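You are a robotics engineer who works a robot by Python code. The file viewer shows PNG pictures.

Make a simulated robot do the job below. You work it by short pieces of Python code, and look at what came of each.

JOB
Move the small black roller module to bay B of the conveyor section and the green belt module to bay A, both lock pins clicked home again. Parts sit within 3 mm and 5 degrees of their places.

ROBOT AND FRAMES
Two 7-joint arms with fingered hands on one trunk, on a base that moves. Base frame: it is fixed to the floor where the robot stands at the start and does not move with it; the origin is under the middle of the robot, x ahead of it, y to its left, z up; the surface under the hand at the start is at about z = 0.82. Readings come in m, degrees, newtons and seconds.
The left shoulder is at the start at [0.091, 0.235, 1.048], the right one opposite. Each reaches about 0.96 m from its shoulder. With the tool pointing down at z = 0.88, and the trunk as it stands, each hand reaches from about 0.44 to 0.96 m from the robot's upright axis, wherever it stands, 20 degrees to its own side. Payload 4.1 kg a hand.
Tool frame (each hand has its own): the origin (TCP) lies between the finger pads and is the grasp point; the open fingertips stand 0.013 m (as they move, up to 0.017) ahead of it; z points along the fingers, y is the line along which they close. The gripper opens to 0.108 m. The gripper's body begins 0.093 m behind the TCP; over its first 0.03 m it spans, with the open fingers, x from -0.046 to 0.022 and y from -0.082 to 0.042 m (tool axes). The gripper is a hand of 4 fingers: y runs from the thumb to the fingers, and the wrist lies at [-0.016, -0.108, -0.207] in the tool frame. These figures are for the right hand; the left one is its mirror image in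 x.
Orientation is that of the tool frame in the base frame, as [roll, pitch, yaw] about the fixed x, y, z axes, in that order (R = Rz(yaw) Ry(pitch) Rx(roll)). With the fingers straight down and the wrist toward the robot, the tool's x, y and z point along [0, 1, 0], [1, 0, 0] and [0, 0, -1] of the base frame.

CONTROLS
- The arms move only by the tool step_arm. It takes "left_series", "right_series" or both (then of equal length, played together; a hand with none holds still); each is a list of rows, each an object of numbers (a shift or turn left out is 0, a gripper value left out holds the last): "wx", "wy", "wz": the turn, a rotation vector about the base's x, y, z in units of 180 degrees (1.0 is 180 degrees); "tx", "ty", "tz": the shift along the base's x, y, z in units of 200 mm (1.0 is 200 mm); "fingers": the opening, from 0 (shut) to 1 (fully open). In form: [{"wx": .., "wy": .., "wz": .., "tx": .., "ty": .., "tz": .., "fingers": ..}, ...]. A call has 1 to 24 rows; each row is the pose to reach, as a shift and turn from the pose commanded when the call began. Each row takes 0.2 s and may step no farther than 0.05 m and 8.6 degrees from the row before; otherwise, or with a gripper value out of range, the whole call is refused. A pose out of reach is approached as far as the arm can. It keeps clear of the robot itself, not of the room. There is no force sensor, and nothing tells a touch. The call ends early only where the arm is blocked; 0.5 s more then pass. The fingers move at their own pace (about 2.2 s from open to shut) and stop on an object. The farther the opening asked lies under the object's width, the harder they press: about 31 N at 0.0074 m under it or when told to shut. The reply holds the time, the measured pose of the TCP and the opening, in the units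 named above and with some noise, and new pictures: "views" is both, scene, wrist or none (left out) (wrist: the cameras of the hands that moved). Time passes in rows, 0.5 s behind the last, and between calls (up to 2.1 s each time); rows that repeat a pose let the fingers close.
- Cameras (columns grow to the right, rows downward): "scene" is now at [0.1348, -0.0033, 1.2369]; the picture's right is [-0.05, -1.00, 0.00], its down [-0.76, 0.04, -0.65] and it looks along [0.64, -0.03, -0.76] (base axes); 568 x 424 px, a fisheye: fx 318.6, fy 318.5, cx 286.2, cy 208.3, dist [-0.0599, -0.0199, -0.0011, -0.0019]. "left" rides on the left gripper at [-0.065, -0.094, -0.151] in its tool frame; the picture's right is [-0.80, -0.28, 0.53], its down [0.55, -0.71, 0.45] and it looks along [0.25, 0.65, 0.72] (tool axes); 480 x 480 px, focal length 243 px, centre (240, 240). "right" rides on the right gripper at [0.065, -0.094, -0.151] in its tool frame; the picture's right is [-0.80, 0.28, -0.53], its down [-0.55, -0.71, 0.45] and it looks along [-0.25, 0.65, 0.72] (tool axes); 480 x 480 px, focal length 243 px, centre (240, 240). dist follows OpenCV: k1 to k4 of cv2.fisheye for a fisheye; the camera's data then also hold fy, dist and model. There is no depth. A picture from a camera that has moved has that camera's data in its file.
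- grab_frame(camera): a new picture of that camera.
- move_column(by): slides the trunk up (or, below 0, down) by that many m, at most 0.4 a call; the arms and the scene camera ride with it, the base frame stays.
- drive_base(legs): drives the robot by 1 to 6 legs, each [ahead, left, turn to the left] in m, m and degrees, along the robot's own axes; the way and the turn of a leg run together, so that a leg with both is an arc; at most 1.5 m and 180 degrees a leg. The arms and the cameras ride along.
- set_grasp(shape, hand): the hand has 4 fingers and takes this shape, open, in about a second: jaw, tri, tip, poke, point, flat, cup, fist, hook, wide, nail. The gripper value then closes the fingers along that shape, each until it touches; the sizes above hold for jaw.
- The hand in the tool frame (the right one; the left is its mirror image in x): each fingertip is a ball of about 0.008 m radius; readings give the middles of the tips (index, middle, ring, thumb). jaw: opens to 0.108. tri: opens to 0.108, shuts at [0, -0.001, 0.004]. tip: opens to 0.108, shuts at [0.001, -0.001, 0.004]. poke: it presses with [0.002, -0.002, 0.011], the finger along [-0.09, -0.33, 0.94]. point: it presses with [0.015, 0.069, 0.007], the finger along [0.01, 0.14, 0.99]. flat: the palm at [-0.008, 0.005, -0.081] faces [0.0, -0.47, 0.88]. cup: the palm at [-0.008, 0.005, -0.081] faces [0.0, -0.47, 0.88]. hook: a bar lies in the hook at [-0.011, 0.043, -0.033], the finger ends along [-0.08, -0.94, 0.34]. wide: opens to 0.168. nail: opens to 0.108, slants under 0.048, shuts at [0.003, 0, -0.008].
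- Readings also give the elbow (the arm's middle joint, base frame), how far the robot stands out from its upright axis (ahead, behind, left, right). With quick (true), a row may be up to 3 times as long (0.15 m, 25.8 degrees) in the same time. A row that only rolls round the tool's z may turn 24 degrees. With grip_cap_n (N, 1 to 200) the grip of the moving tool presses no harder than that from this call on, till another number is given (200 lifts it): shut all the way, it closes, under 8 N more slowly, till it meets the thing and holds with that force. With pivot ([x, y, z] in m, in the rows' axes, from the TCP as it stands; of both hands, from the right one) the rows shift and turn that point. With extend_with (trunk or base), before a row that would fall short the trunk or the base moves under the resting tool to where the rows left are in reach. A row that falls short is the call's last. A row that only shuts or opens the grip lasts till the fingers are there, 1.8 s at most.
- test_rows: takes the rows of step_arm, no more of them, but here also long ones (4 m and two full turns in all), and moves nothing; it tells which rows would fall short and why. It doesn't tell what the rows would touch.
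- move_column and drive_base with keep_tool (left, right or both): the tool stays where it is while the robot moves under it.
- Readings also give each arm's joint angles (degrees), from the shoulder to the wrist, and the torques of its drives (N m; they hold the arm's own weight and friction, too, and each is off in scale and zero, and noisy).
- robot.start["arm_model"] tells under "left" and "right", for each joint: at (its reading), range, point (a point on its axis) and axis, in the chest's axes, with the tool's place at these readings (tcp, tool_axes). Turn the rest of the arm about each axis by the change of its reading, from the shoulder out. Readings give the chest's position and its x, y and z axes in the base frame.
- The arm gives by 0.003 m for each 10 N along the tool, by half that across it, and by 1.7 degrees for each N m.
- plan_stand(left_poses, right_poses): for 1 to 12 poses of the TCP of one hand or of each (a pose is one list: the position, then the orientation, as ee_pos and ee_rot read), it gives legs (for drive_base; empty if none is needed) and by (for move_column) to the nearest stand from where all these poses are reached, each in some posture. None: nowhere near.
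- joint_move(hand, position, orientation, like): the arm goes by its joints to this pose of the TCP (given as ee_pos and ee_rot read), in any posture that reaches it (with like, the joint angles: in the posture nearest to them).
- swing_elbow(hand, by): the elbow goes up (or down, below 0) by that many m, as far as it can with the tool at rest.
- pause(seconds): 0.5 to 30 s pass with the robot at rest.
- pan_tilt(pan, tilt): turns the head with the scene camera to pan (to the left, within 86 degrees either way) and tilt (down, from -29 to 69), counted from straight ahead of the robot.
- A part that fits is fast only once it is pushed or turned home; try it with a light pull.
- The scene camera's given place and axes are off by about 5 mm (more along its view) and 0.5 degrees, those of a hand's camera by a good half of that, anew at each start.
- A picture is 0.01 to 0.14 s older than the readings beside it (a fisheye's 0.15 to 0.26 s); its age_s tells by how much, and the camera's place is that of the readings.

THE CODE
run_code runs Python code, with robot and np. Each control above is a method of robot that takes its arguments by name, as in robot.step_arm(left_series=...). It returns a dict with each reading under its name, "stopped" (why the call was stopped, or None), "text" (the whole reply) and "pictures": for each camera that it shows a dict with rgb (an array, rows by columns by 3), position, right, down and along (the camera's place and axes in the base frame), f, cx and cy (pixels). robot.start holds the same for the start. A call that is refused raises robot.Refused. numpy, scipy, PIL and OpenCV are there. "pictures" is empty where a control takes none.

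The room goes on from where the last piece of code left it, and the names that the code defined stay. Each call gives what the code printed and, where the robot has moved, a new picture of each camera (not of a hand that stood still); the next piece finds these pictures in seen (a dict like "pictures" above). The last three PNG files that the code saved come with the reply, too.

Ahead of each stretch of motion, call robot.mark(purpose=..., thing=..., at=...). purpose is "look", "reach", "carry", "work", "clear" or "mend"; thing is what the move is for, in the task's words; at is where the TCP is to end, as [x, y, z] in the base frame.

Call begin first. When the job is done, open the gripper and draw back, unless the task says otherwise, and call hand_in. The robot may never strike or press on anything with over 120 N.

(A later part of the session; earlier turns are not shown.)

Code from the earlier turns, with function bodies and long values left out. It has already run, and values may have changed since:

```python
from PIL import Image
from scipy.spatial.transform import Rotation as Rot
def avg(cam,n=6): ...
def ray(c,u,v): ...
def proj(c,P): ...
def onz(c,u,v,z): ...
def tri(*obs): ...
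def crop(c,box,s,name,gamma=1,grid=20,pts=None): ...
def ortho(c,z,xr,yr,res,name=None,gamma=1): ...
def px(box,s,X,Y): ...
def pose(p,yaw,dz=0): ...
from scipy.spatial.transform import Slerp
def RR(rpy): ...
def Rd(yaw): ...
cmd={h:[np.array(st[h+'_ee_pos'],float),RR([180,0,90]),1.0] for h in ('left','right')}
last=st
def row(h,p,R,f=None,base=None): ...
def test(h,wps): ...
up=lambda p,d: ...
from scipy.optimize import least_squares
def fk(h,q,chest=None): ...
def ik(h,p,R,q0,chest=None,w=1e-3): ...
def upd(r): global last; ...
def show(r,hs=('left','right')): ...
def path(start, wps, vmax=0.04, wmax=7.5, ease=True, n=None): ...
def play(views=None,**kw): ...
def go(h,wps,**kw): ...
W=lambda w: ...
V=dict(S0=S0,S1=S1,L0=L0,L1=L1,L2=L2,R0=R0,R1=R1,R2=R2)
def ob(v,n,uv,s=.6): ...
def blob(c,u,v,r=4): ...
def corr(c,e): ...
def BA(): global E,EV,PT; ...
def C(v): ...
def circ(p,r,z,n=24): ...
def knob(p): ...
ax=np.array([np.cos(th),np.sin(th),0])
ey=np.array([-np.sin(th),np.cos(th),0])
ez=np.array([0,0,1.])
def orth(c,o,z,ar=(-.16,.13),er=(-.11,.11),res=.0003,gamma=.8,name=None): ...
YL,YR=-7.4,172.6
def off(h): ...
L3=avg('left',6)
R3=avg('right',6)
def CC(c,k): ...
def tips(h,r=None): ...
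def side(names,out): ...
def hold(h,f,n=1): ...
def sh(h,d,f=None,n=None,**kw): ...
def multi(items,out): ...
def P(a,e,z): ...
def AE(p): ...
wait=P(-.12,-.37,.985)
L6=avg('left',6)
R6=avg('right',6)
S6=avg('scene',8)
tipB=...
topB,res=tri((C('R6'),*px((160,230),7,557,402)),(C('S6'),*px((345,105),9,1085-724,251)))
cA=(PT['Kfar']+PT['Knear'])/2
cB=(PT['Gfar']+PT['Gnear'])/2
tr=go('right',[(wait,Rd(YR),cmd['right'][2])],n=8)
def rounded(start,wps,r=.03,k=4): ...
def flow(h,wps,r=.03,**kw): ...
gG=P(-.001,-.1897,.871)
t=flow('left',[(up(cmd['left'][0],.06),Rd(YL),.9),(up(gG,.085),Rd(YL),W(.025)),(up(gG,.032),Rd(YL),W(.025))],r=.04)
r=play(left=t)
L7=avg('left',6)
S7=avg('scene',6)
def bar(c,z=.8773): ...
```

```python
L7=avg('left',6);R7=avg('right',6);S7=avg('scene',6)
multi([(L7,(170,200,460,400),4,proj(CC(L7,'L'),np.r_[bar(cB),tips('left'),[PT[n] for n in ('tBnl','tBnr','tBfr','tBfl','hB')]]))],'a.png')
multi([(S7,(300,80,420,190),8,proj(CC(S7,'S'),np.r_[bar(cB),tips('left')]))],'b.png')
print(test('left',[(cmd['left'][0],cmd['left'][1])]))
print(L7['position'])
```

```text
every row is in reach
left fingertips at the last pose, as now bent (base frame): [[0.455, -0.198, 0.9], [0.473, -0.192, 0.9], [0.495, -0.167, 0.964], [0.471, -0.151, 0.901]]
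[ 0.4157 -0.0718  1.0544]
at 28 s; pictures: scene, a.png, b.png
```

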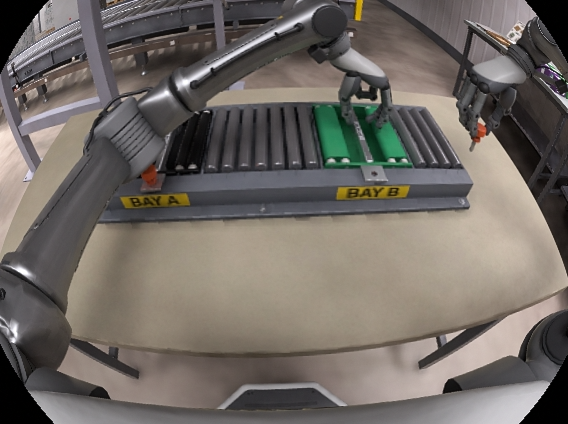

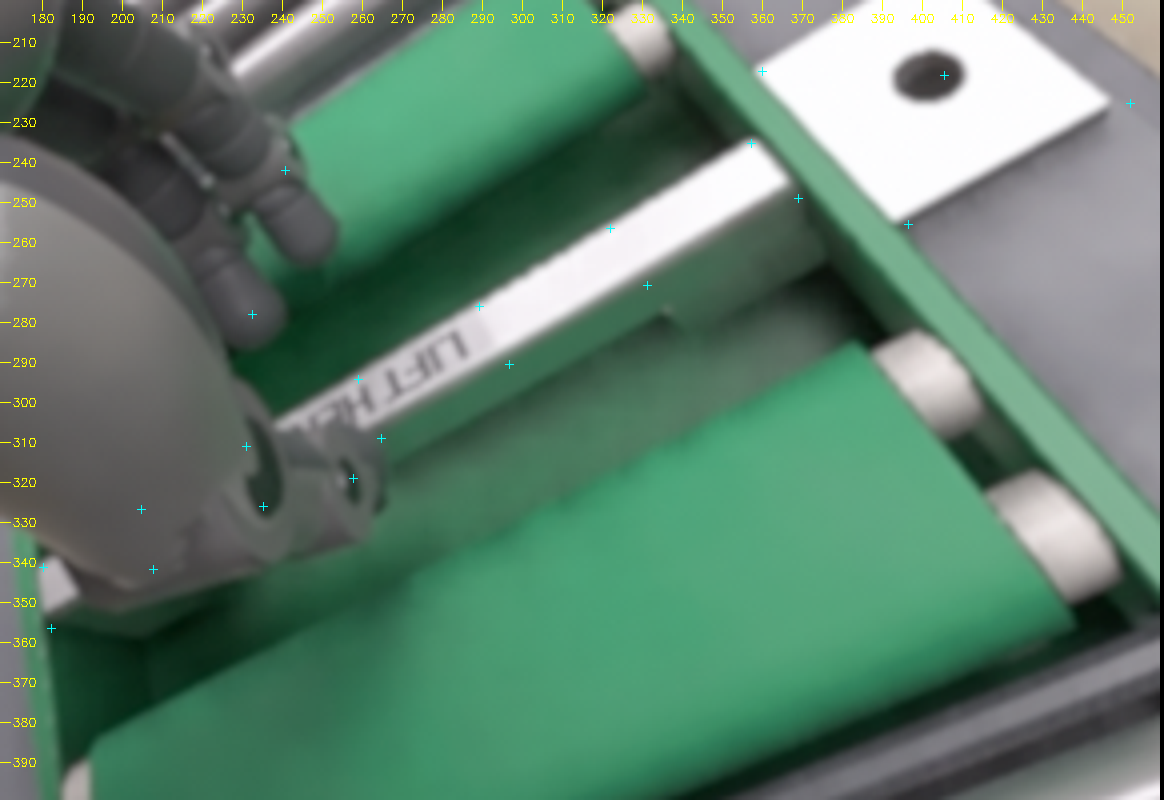

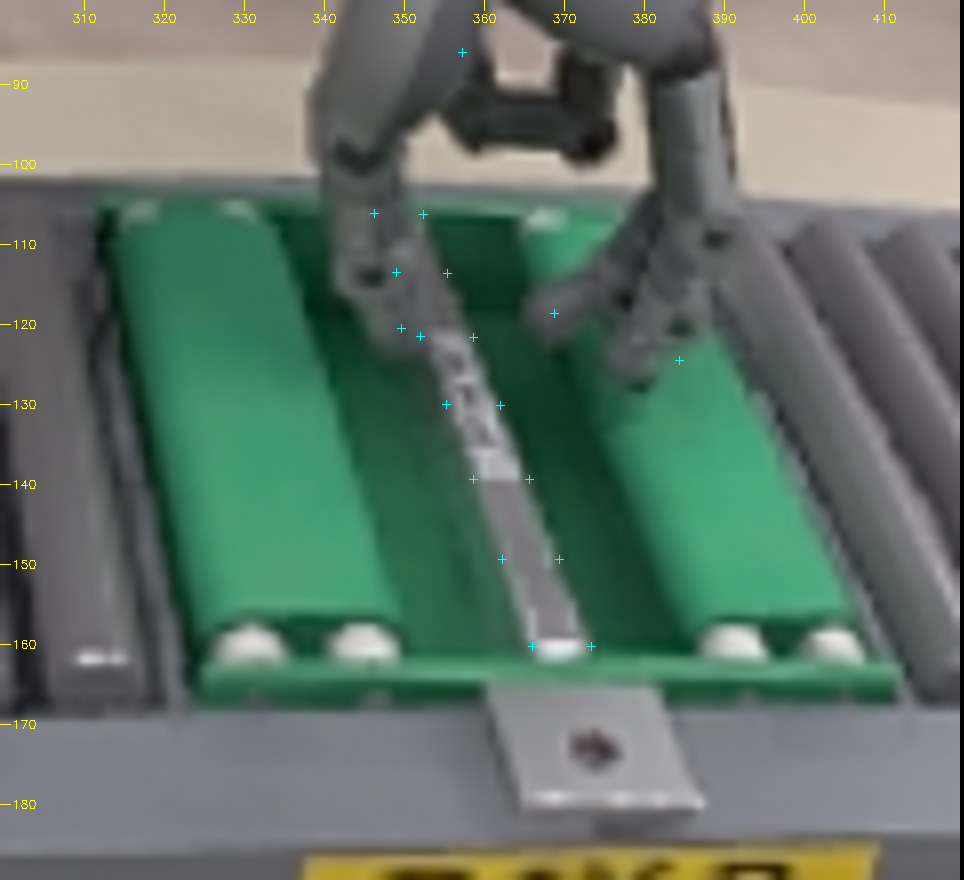

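```python
V.update(L7=L7,S7=S7)
multi([(L7,(340,175,460,275),8)],'a.png')
for n,xy in dict(tBnl=(1111,103),tBfl=(894,222),tBfr=(754,71),hB=(928,76),Gnear=(772,157)).items(): ob('L7',n,px((170,200),4,*xy),.6)
ob('L7','Gln',px((170,200),5,603,305) if False else px((170,220),5,603,305),.8)
for n,xy in dict(tBnl=(521,797),tBnr=(705,799),tBfl=(486,686),hB=(594,748)).items(): ob('S7',n,px((300,80),8,*xy),.6)
BA()
r=play(left=sh('left',[0,0,-.007],n=3));show(r,['left']);print(off('left'),AE(r['left_ee_pos']))
```

```text
rms 0.4681477917265886 []
S [ 6.5806  3.6571 -4.1075] [-0.2886  0.0563 -0.2246]
L [-1.3048 -1.5585  1.8706] [-0.2847 -0.2174 -0.0266]
R [1.4454 0.7256 0.2886] [ 0.1176  0.0835 -0.0136]
Gfar [ 0.5597 -0.1832  0.8784]
Glf [ 0.4991 -0.1756  0.8785]
Gln [ 0.4392 -0.1684  0.8784]
Gnear [ 0.3772 -0.1602  0.8785]
Kfar [0.6085 0.1936 0.8784]
Klf [0.5471 0.2027 0.8785]
Kln [0.4876 0.2103 0.8784]
Knear [0.4259 0.2173 0.8783]
bolt1 [0.3877 0.4149 0.8349]
bolt2 [0.3404 0.0367 0.8345]
bolt3 [ 0.292  -0.3379  0.8359]
fFR [ 0.566  -0.3935  0.8686]
fNL [0.4045 0.4271 0.8708]
fNR [ 0.3025 -0.3602  0.8698]
hB [ 0.3487 -0.1555  0.877 ]
kA [0.3974 0.2209 0.9044]
kB [ 0.3489 -0.1558  0.9044]
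tAfl [0.4204 0.2387 0.8764]
tAfr [0.4153 0.1981 0.8763]
tAnl [0.3836 0.2434 0.8763]
tAnr [0.3785 0.2033 0.8764]
tBfl [ 0.3715 -0.1387  0.8763]
tBfr [ 0.3668 -0.1782  0.8764]
tBnl [ 0.3356 -0.134   0.8764]
tBnr [ 0.3301 -0.1734  0.8766]
stopped: None t 28.8
left [0.4679, -0.1709, 0.8971] [-179.8, 0.2, -7.3] w 0.0258 
   q [79.0, 14.5, -46.8, 83.4, 82.4, -77.9, -12.2] 
   tq [23.19, 4.57, 9.59, 3.04, -0.6, 0.73, 0.05] 
   tips [[-0.0093, 0.0204, 0.0038], [0.0093, 0.0201, 0.0042], [0.0264, -0.0081, -0.0595], [0.0007, -0.0203, 0.0034]]
[-0.0001  0.0003 -0.0011] [-0.0008 -0.19    0.8971]
at 29 s; pictures: scene, left, a.png
```

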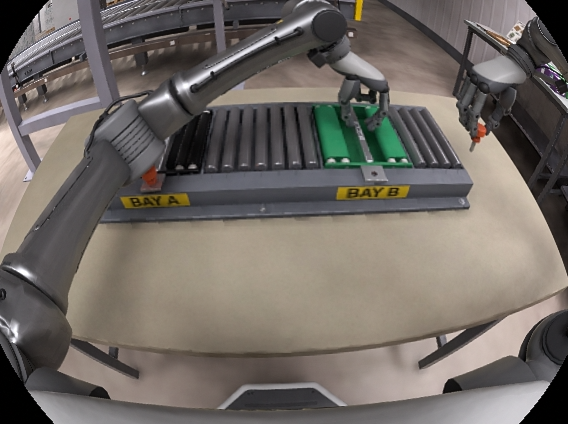

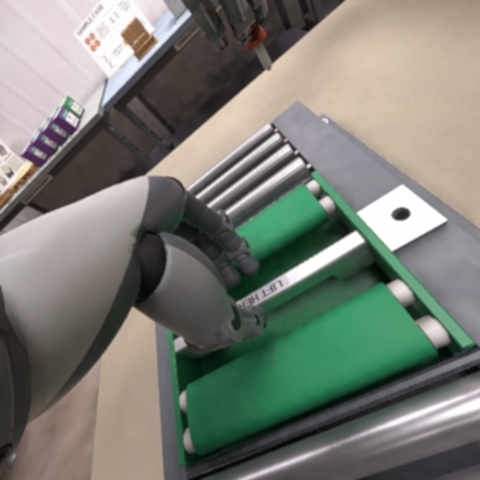

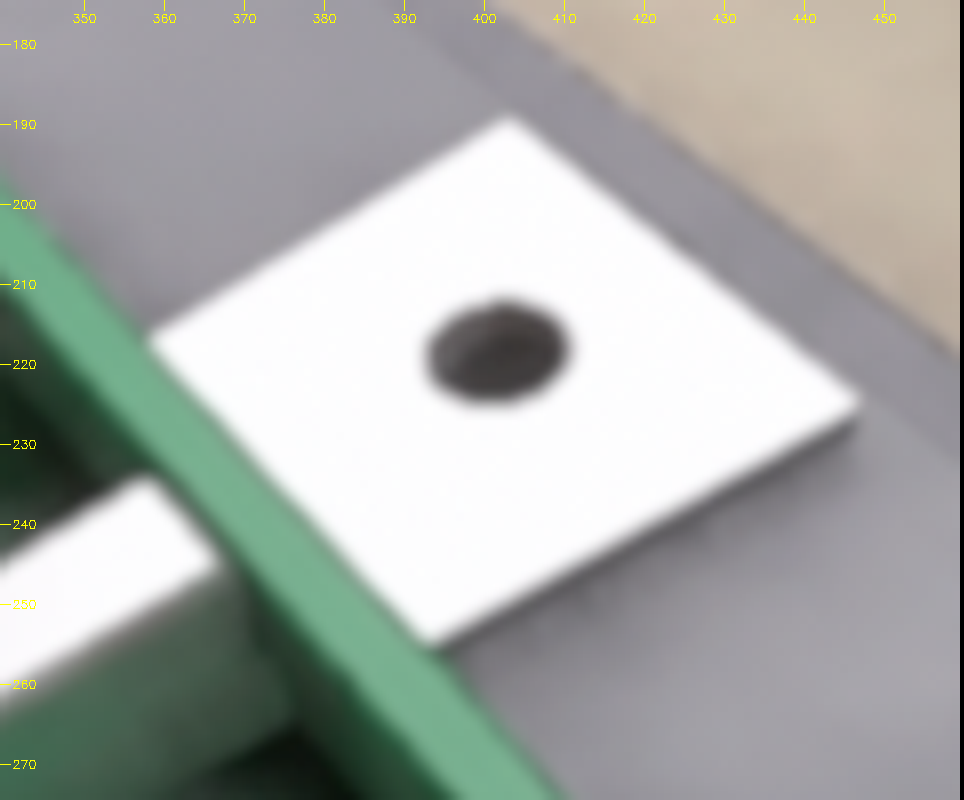

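```python
cA=(PT['Kfar']+PT['Knear'])/2;cB=(PT['Gfar']+PT['Gnear'])/2
print(AE(cA),AE(cB),AE(PT['hB']),AE(PT['kA']))
def one(c,u,v,e):
    o,d=ray(c,u,v);return AE(o+d*(e-AE(o)[1])/(d@ey))
c=C('L7');eB=AE(cB)[1]
for xy in ((665,312),(420,455),(697,338),(828,262),(788,184),(440,422)): print(one(c,*px((170,200),4,*xy),eB+.0065))
for xy in ((752,138),(440,326),(788,184),(440,422)): print(AE(onz(c,*px((170,200),4,*xy),.8784)))
```

```text
[-0.0004  0.1896  0.8784] [-0.0002 -0.1907  0.8784] [-0.121  -0.1901  0.877 ] [-0.1212  0.1895  0.9044]
[-0.0605 -0.1842  0.8581]
[ 0.0001 -0.1842  0.8558]
[-0.0626 -0.1842  0.8379]
[-0.0931 -0.1842  0.8397]
[-0.091  -0.1842  0.8802]
[-0.01   -0.1842  0.8656]
[-0.0917 -0.1967  0.8784]
[-0.0219 -0.1965  0.8784]
[-0.0912 -0.1851  0.8784]
[-0.0137 -0.1786  0.8784]
at 29 s; pictures: none, as the robot has not moved
```

```python
gG=P(-.0012,-.1907,.8698)
r=play(left=go('left',[(gG,Rd(YL),W(.025))],n=5)+[(gG,Rd(YL),0.)]*2);show(r,['left']);print(off('left'),AE(r['left_ee_pos']))
L8=avg('left',6);S8=avg('scene',6);R8=avg('right',4);r8=r
robot.mark(purpose='carry',thing='green belt module',at=up(gG,.012).tolist())
r=play(left=sh('left',[0,0,.012],n=4));show(r,['left']);print(off('left'),AE(r['left_ee_pos']))
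L9=avg('left',6);S9=avg('scene',6)
multi([(L8,(160,130,480,480),2),(L9,(160,130,480,480),2)],'a.png')
multi([(S8,(300,80,420,190),6),(S9,(300,80,420,190),6)],'b.png')
```

```text
stopped: None t 31.1
left [0.4666, -0.1719, 0.875] [179.6, -0.2, -7.4] w 0.0134 
   q [76.8, 14.1, -47.8, 83.7, 80.7, -76.1, -13.0] 
   tq [20.43, 1.97, 5.91, 1.46, -0.25, -0.14, -0.07] 
   tips [[-0.0087, 0.0103, 0.003], [0.0108, 0.0096, 0.0021], [0.0277, -0.0086, -0.0631], [-0.0003, -0.0139, 0.0024]]
[ 0.0008  0.0003 -0.0052] [-0.002  -0.1912  0.875 ]
stopped: None t 32.4
left [0.4671, -0.173, 0.8794] [-179.9, 0.2, -7.5] w 0.0098 
   q [77.5, 14.2, -47.6, 83.9, 81.2, -76.9, -12.5] 
   tq [28.69, 3.75, 13.91, 4.62, -0.8, 1.74, 0.19] 
   tips [[-0.0095, 0.0104, 0.0039], [0.0118, 0.01, 0.0033], [0.027, -0.0037, -0.0708], [0.0005, -0.0131, 0.0022]]
[0.0003 0.0014 0.0024] [-0.0013 -0.1922  0.8794]
at 32 s; pictures: scene, left, a.png, b.png
```

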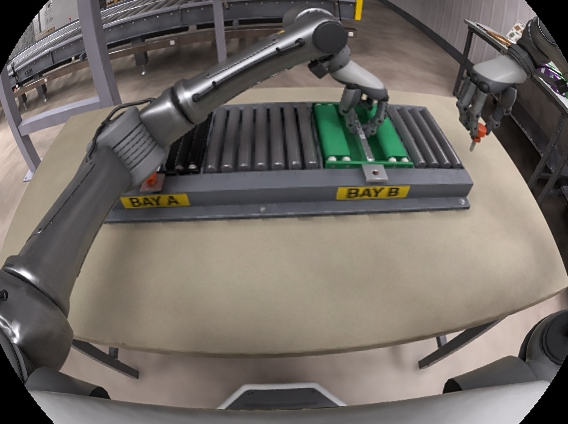

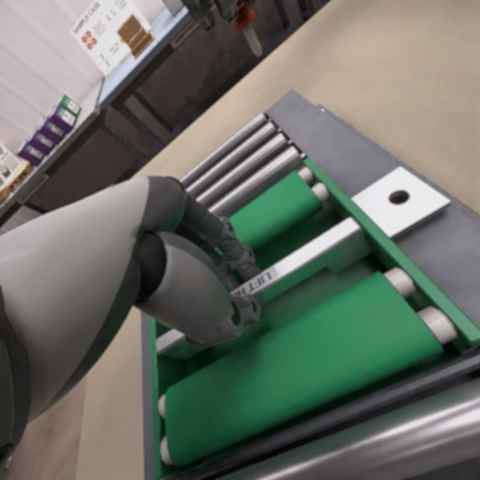

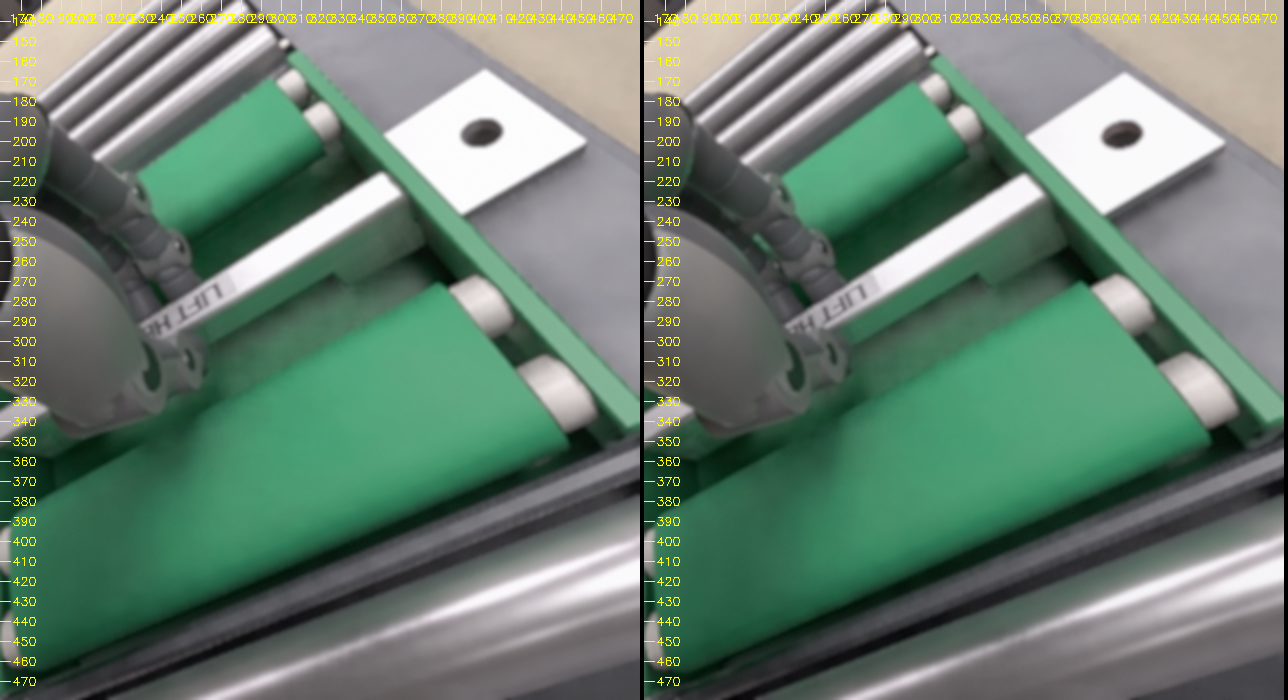

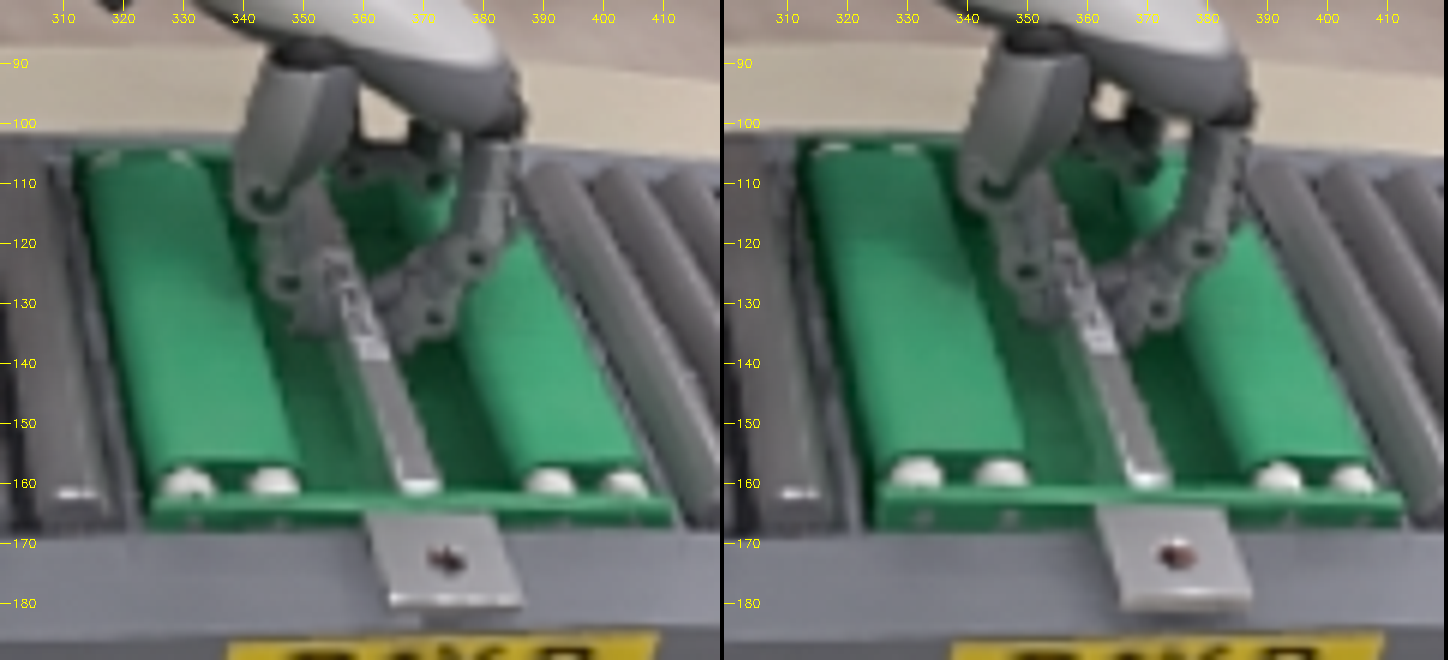

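```python
print(last['left_elbow'],AE(last['left_elbow']))
# module model (a,e,z relative to the bar top's middle)
MP=dict(tnl=(-.1373,.02,-.002),tnr=(-.1373,-.02,-.002),tfl=(-.1008,.02,-.002),tfr=(-.1008,-.02,-.002),h=(-.121,0,-.002))
for n in ('tBnl','tBnr','tBfl','tBfr','hB'): print(n,AE(PT[n])-AE(cB))
for n in ('tAnl','tAnr','tAfl','tAfr'): print(n,AE(PT[n])-AE(cA))
multi([(L9,(290,140,480,370),4),(L9,(130,300,230,480),5)],'a.png')
multi([(S9,(300,90,425,190),10)],'b.png')
```

```text
[0.367, 0.234, 0.9767] [-0.153   0.1985  0.9767]
tBnl [-0.1365  0.0203 -0.0021]
tBnr [-0.1369 -0.0195 -0.0018]
tBfl [-0.1003  0.0202 -0.0021]
tBfr [-0.0999 -0.0195 -0.0021]
hB [-0.1208  0.0007 -0.0015]
tAnl [-0.1373  0.0204 -0.002 ]
tAnr [-0.1373 -0.02   -0.002 ]
tAfl [-0.1002  0.0205 -0.002 ]
tAfr [-0.1    -0.0204 -0.0021]
at 32 s; pictures: a.png, b.png
```

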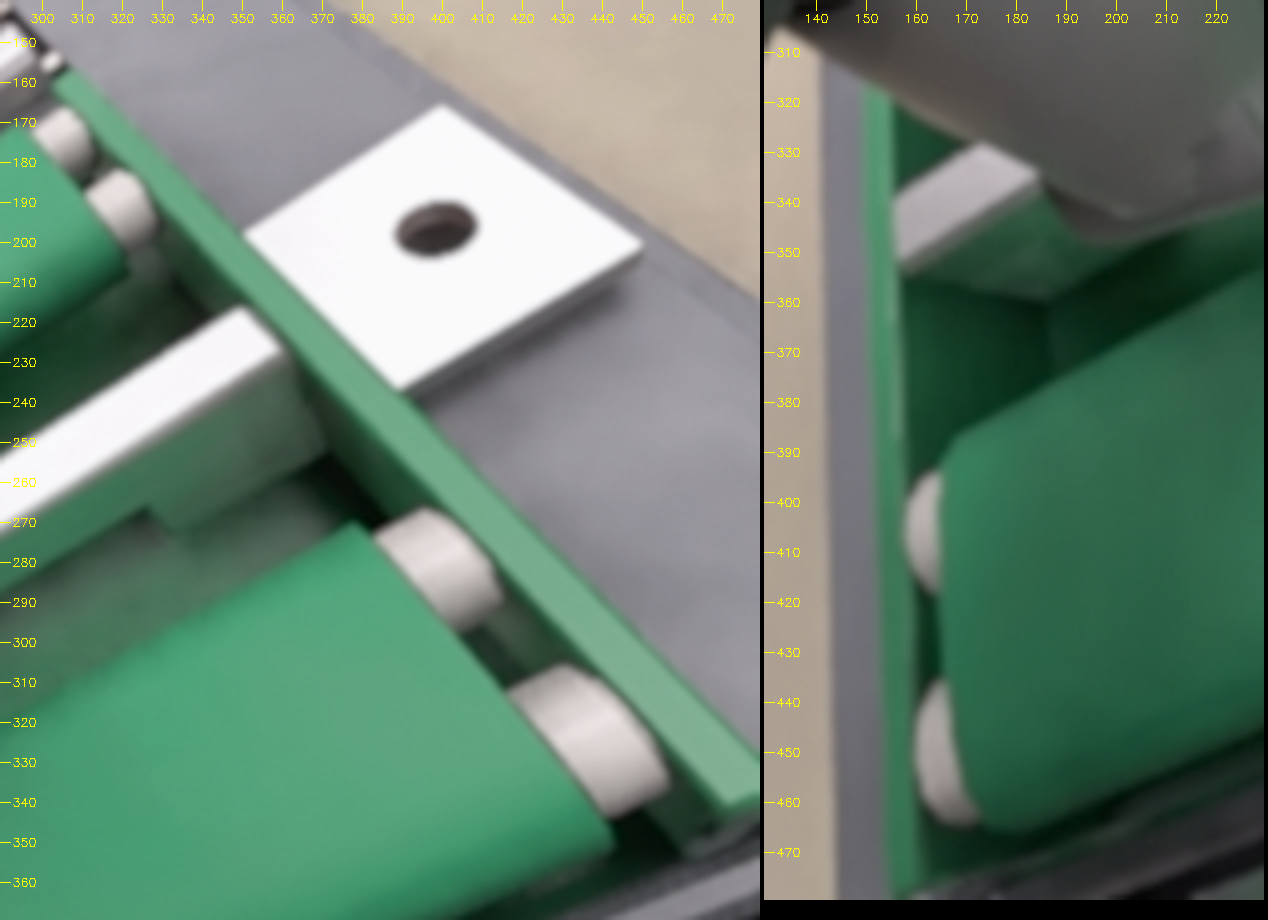

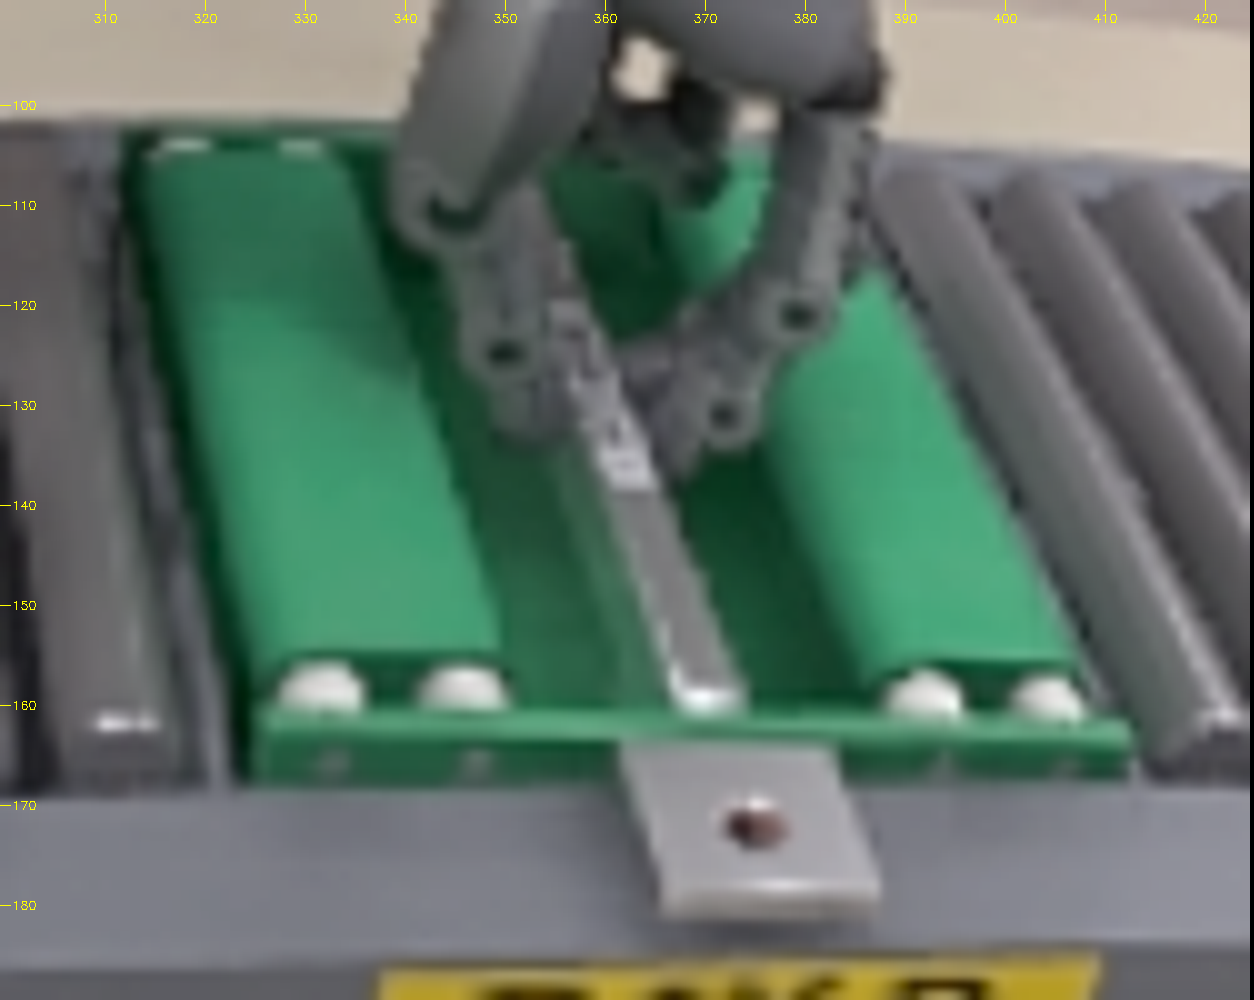

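```python
robot.mark(purpose='carry',thing='green belt module',at=up(cmd['left'][0],.062).tolist())
r=play(left=sh('left',[0,0,.062],n=8));show(r,['left']);print(off('left'),AE(r['left_ee_pos']),r['left_elbow'])
L10=avg('left',6);S10=avg('scene',6);R10=avg('right',6);r10=r
multi([(L9,(130,130,480,480),2),(L10,(130,130,480,480),2)],'a.png')
multi([(S10,(295,60,435,190),9)],'b.png')
multi([(R10,(200,100,350,250),7)],'c.png')
```

```text
stopped: None t 34.5
left [0.4677, -0.1726, 0.9457] [-179.9, 0.0, -7.3] w 0.0071 
   q [83.2, 14.7, -44.0, 82.0, 84.8, -80.9, -11.0] 
   tq [28.49, 6.02, 14.06, 2.71, -0.82, 1.71, 0.18] 
   tips [[-0.0136, 0.0083, 0.0027], [0.0069, 0.0122, 0.0034], [0.027, -0.0037, -0.0708], [-0.0003, -0.0141, 0.0015]]
[-0.0003  0.001  -0.0019] [-0.0008 -0.1917  0.9457] [0.3705, 0.2286, 1.0173]
at 35 s; pictures: scene, left, a.png, b.png, c.png
```

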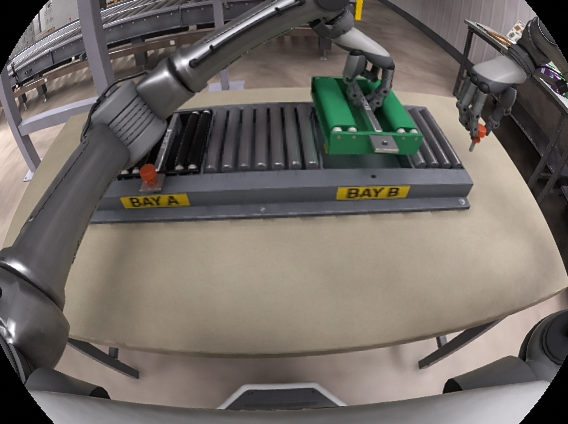

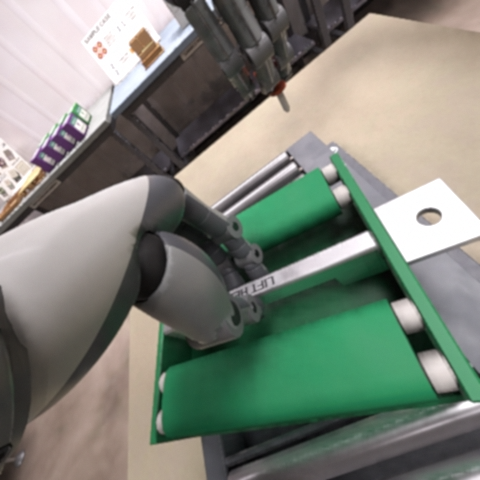

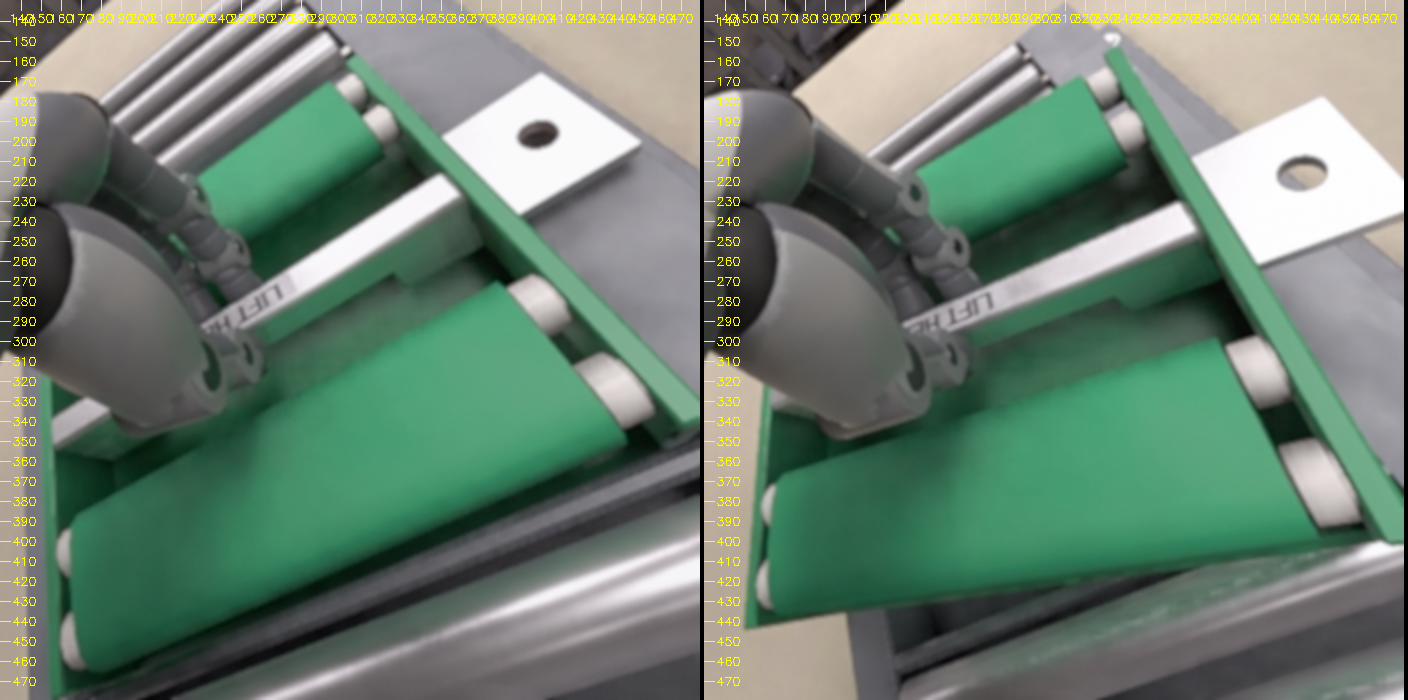

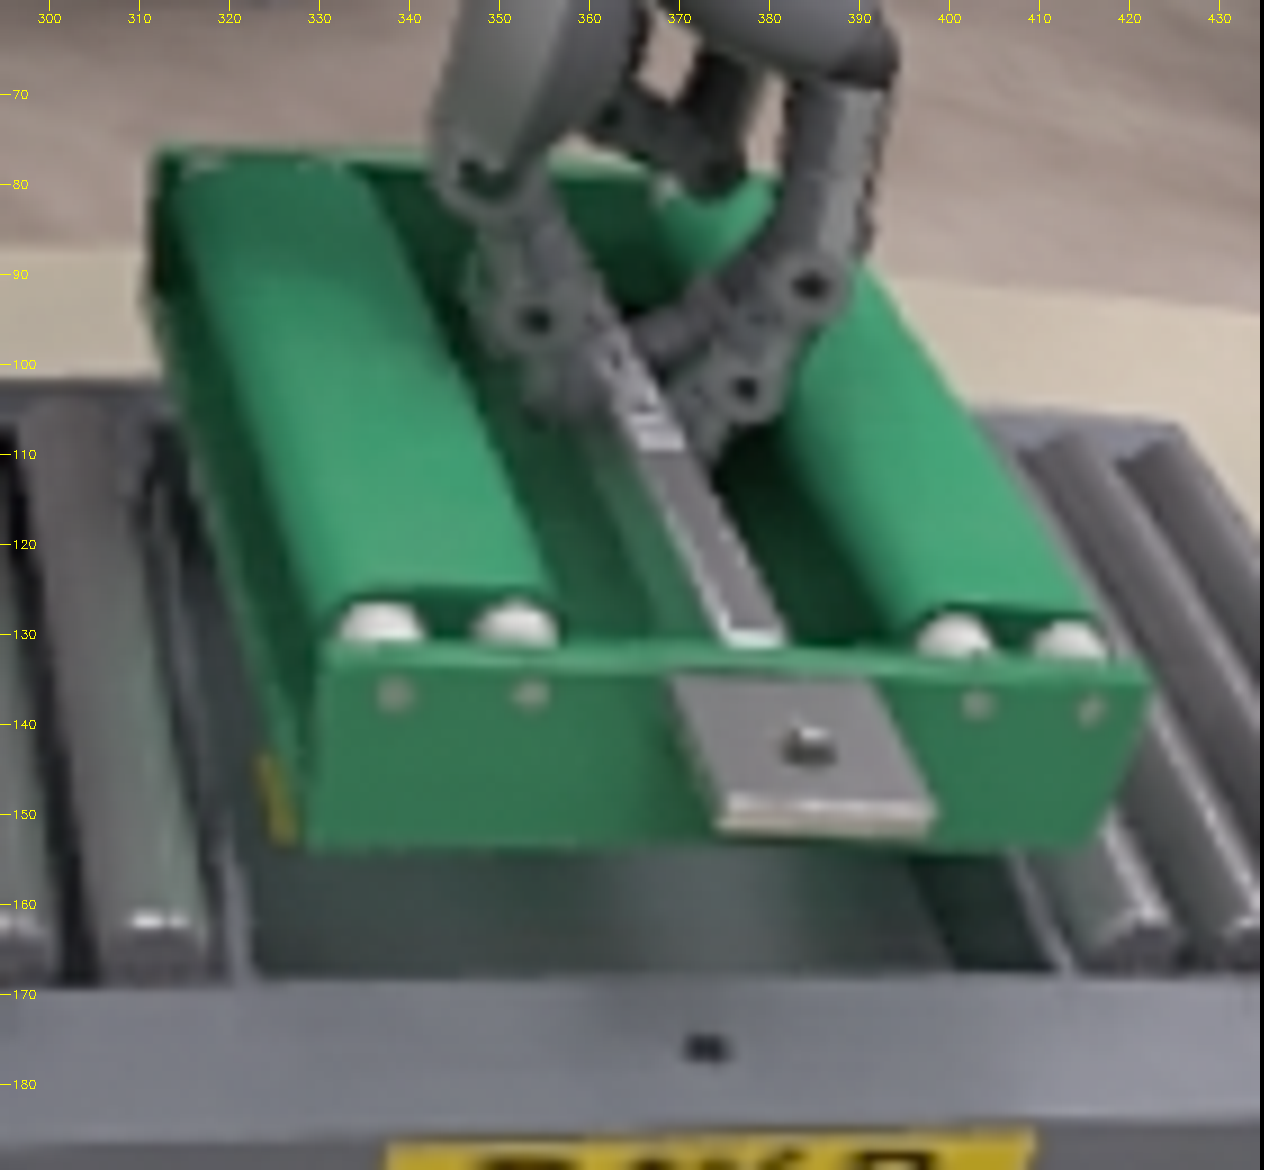

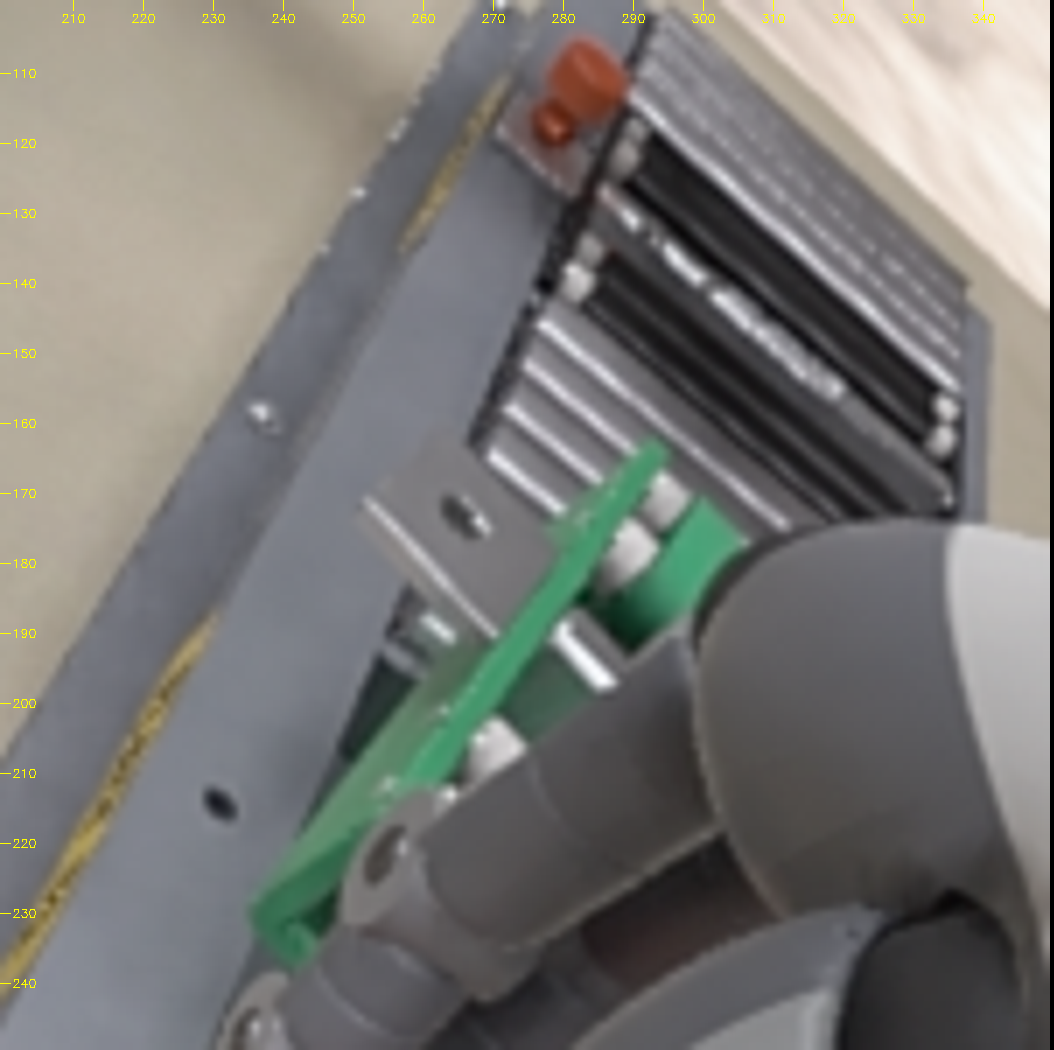

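```python
MP=dict(tnl=(-.137,.02,-.002),tnr=(-.137,-.02,-.002),tfl=(-.100,.02,-.002),tfr=(-.100,-.02,-.002),h=(-.121,0,-.002),
 bnl=(-.092,.006,0),bnr=(-.092,-.006,0),bfl=(.092,.006,0),bfr=(.092,-.006,0),
 wnl=(-.1,.08,-.001),wnr=(-.1,-.08,-.001),wfl=(.1,.08,-.001),wfr=(.1,-.08,-.001),
 wnli=(-.094,.08,-.001),wnri=(-.094,-.08,-.001),wfli=(.094,.08,-.001),
 unl=(-.1,.08,-.045),unr=(-.1,-.08,-.045),ufl=(.1,.08,-.045),ufr=(.1,-.08,-.045))
B0=np.array([ax,ey,ez]).T
def mpt(x,m): return P(*x[:3])+(B0@Rot.from_euler('xyz',x[3:],degrees=True).as_matrix()@np.atleast_2d(m).T).T
def fitmod(obs,x0):
    f=lambda x:np.ravel([proj(c,mpt(x,MP[n]))[0]-uv for c,n,uv in obs])
    s=least_squares(f,x0,x_scale=[.001]*3+[.5]*3,loss='soft_l1');print('pose a,e,z,roll,pitch,yaw',s.x,'\n res',[(n,r.round(1).tolist()) for (c,n,uv),r in zip(obs,s.fun.reshape(-1,2))]);return s.x
c=CC(L9,'L');b=(290,140)
o=[(c,n,px(b,4,*xy)) for n,xy in dict(tnr=(441,103),tnl=(646,243),tfl=(398,392),tfr=(242,234),h=(436,229),bnr=(243,306),bnl=(285,350),wnli=(728,811),wnri=(53,86)).items()]
o+=[(c,'bfl',px((130,300),5,902-764,268))]
c=CC(S9,'S');b=(300,90)
o+=[(c,n,px(b,10,*xy)) for n,xy in dict(tnl=(661,888),tnr=(882,888),h=(757,826),wnl=(258,735),wnr=(1135,745),wfl=(128,122)).items()]
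x9=fitmod(o,[0,-.19,.88,0,0,0])
c=CC(L10,'L');b=(130,130)
o=[(c,n,px(b,2,xy[0]-704,xy[1])) for n,xy in dict(tnr=(1324,95),tfl=(1257,266),tfr=(1192,159),h=(1302,173),bnr=(1182,200),bnl=(1204,234),wnri=(1104,53),wfl=(744,628)).items()]
c=CC(S10,'S');b=(295,60)
o+=[(c,n,px(b,9,*xy)) for n,xy in dict(tnl=(716,803),tnr=(938,806),h=(808,747),wnl=(328,662),wnr=(1152,680),wfl=(155,146),unl=(305,850)).items()]
c=CC(R10,'R');b=(200,100)
o+=[(c,n,px(b,7,*xy)) for n,xy in dict(tnr=(365,500),h=(466,517),wnl=(650,437)).items()]
x10=fitmod(o,x9+[0,0,.06,0,0,0])
print(AE(onz(CC(S10,'S'),*px((295,60),9,706,1048),.8705)),tri((CC(S10,'S'),*px((295,60),9,706,1048)),(CC(R10,'R'),*px((200,100),7,220,803))))
```

```text
pose a,e,z,roll,pitch,yaw [-0.0017 -0.1896  0.882   1.063   0.7067  0.3019] 
 res [('tnr', [0.8, -0.7]), ('tnl', [1.2, 0.1]), ('tfl', [-0.4, 0.2]), ('tfr', [-0.3, 0.1]), ('h', [0.2, -0.1]), ('bnr', [-0.0, -0.1]), ('bnl', [0.4, 0.9]), ('wnli', [-1.7, -1.6]), ('wnri', [0.7, 0.2]), ('bfl', [-0.7, 1.3]), ('tnl', [-0.1, 0.1]), ('tnr', [0.2, -0.0]), ('h', [-0.7, -0.4]), ('wnl', [1.1, -0.0]), ('wnr', [-0.7, -0.4]), ('wfl', [-0.1, 1.0])]
pose a,e,z,roll,pitch,yaw [-0.0037 -0.1907  0.9485 -2.8823  0.8169 -9.8892] 
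 res [('tnr', [-1.0, 0.7]), ('tfl', [1.5, -0.5]), ('tfr', [-0.5, -1.3]), ('h', [-0.1, 0.5]), ('bnr', [1.4, -0.3]), ('bnl', [-0.1, -1.1]), ('wnri', [-0.9, -2.2]), ('wfl', [0.2, 0.3]), ('tnl', [-16.1, -2.8]), ('tnr', [-14.7, -1.1]), ('h', [-14.0, -2.0]), ('wnl', [-12.1, -4.2]), ('wnr', [-5.8, 1.9]), ('wfl', [10.8, 0.6]), ('unl', [-10.0, -3.5]), ('tnr', [-2.4, 2.5]), ('h', [-3.4, 2.7]), ('wnl', [-4.7, 3.9])]
[-0.1216 -0.1899  0.8705] (array([ 0.3472, -0.1548,  0.8712]), [array([0. , 0.1]), array([ 0.1, -0. ])])
at 35 s; pictures: none, as the robot has not moved
```

```python
for i in range(2):
    a=robot.grab_frame(camera='left')['pictures']['left'];b_=robot.grab_frame(camera='scene')['pictures']['scene']
    print(a['age_s'],b_['age_s'],np.abs(a['rgb'].astype(float)-L10['rgb']).mean(),np.abs(b_['rgb'].astype(float)-S10['rgb']).mean())
L11=avg('left',6);S11=avg('scene',6);R11=avg('right',6)
multi([(L10,(130,130,480,480),2),(L11,(130,130,480,480),2)],'a.png')
multi([(S10,(295,60,435,190),5),(S11,(295,60,435,190),5)],'b.png')
```

```text
0.039 0.208 3.7268952546296297 0.6259370294091594
0.039 0.208 0.6719155092592592 0.6253252613163256
at 35 s; pictures: a.png, b.png
```

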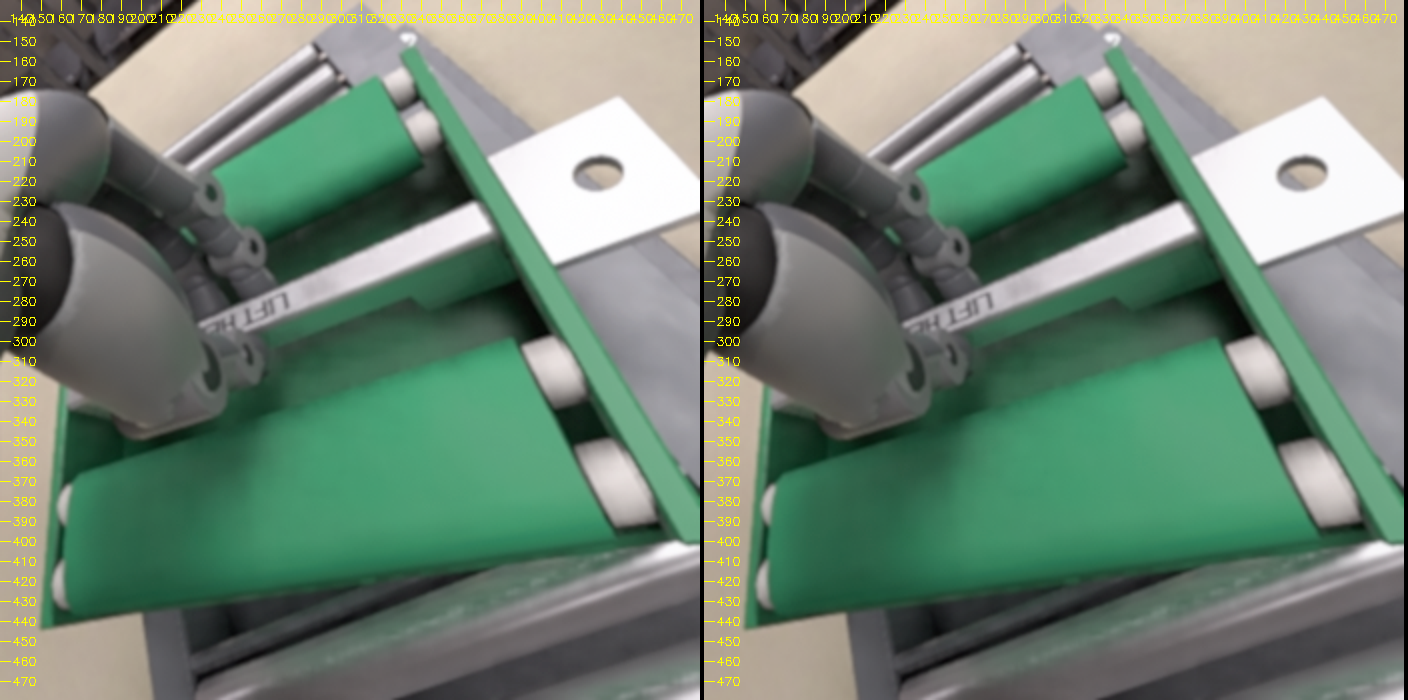

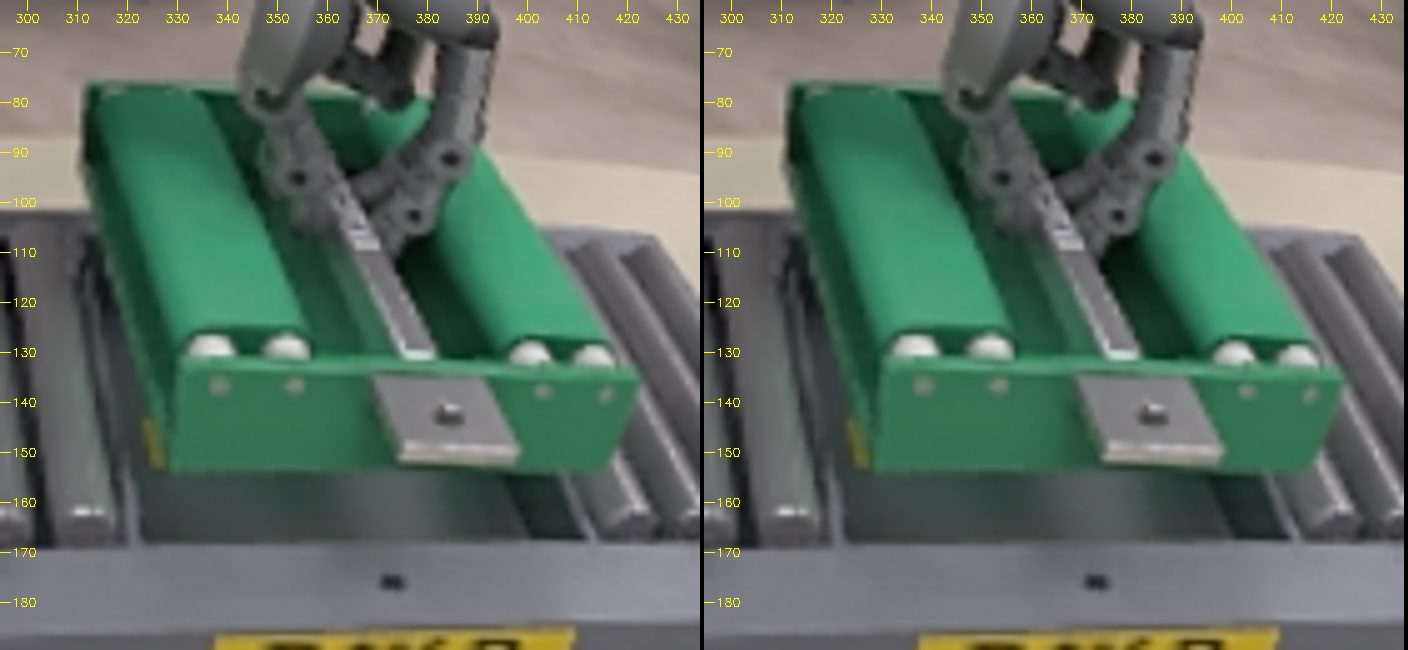

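```python
def fyaw(r,h='left'):
    t=np.array(r[h+'_fingertips']);return round(float(np.degrees(np.arctan((t[0,1]-t[1,1])/(t[1,0]-t[0,0])))),1)
ims=[]
for s in (.5,.5,.7):
    r=upd(robot.pause(seconds=s));print(r['clock'],fyaw(r),r['left_fingertips'],r['left_width'])
    ims.append(robot.grab_frame(camera='left')['pictures']['left']['rgb'][130:,130:])
Image.fromarray(np.hstack(ims)).save('a.png')
```

```text
35.0 -2.7 [[-0.0091, 0.0101, 0.0041], [0.0098, 0.011, 0.0034], [0.027, -0.0037, -0.0708], [0.0002, -0.0128, 0.0023]] 0.0091
35.6 9.6 [[-0.0078, 0.0124, 0.0036], [0.014, 0.0087, 0.0019], [0.027, -0.0037, -0.0708], [0.0002, -0.0128, 0.0023]] 0.0097
36.3 6.1 [[-0.0084, 0.0111, 0.004], [0.014, 0.0087, 0.0019], [0.027, -0.0037, -0.0708], [-0.0005, -0.0136, 0.0021]] 0.0096
at 36 s; pictures: scene, a.png
```

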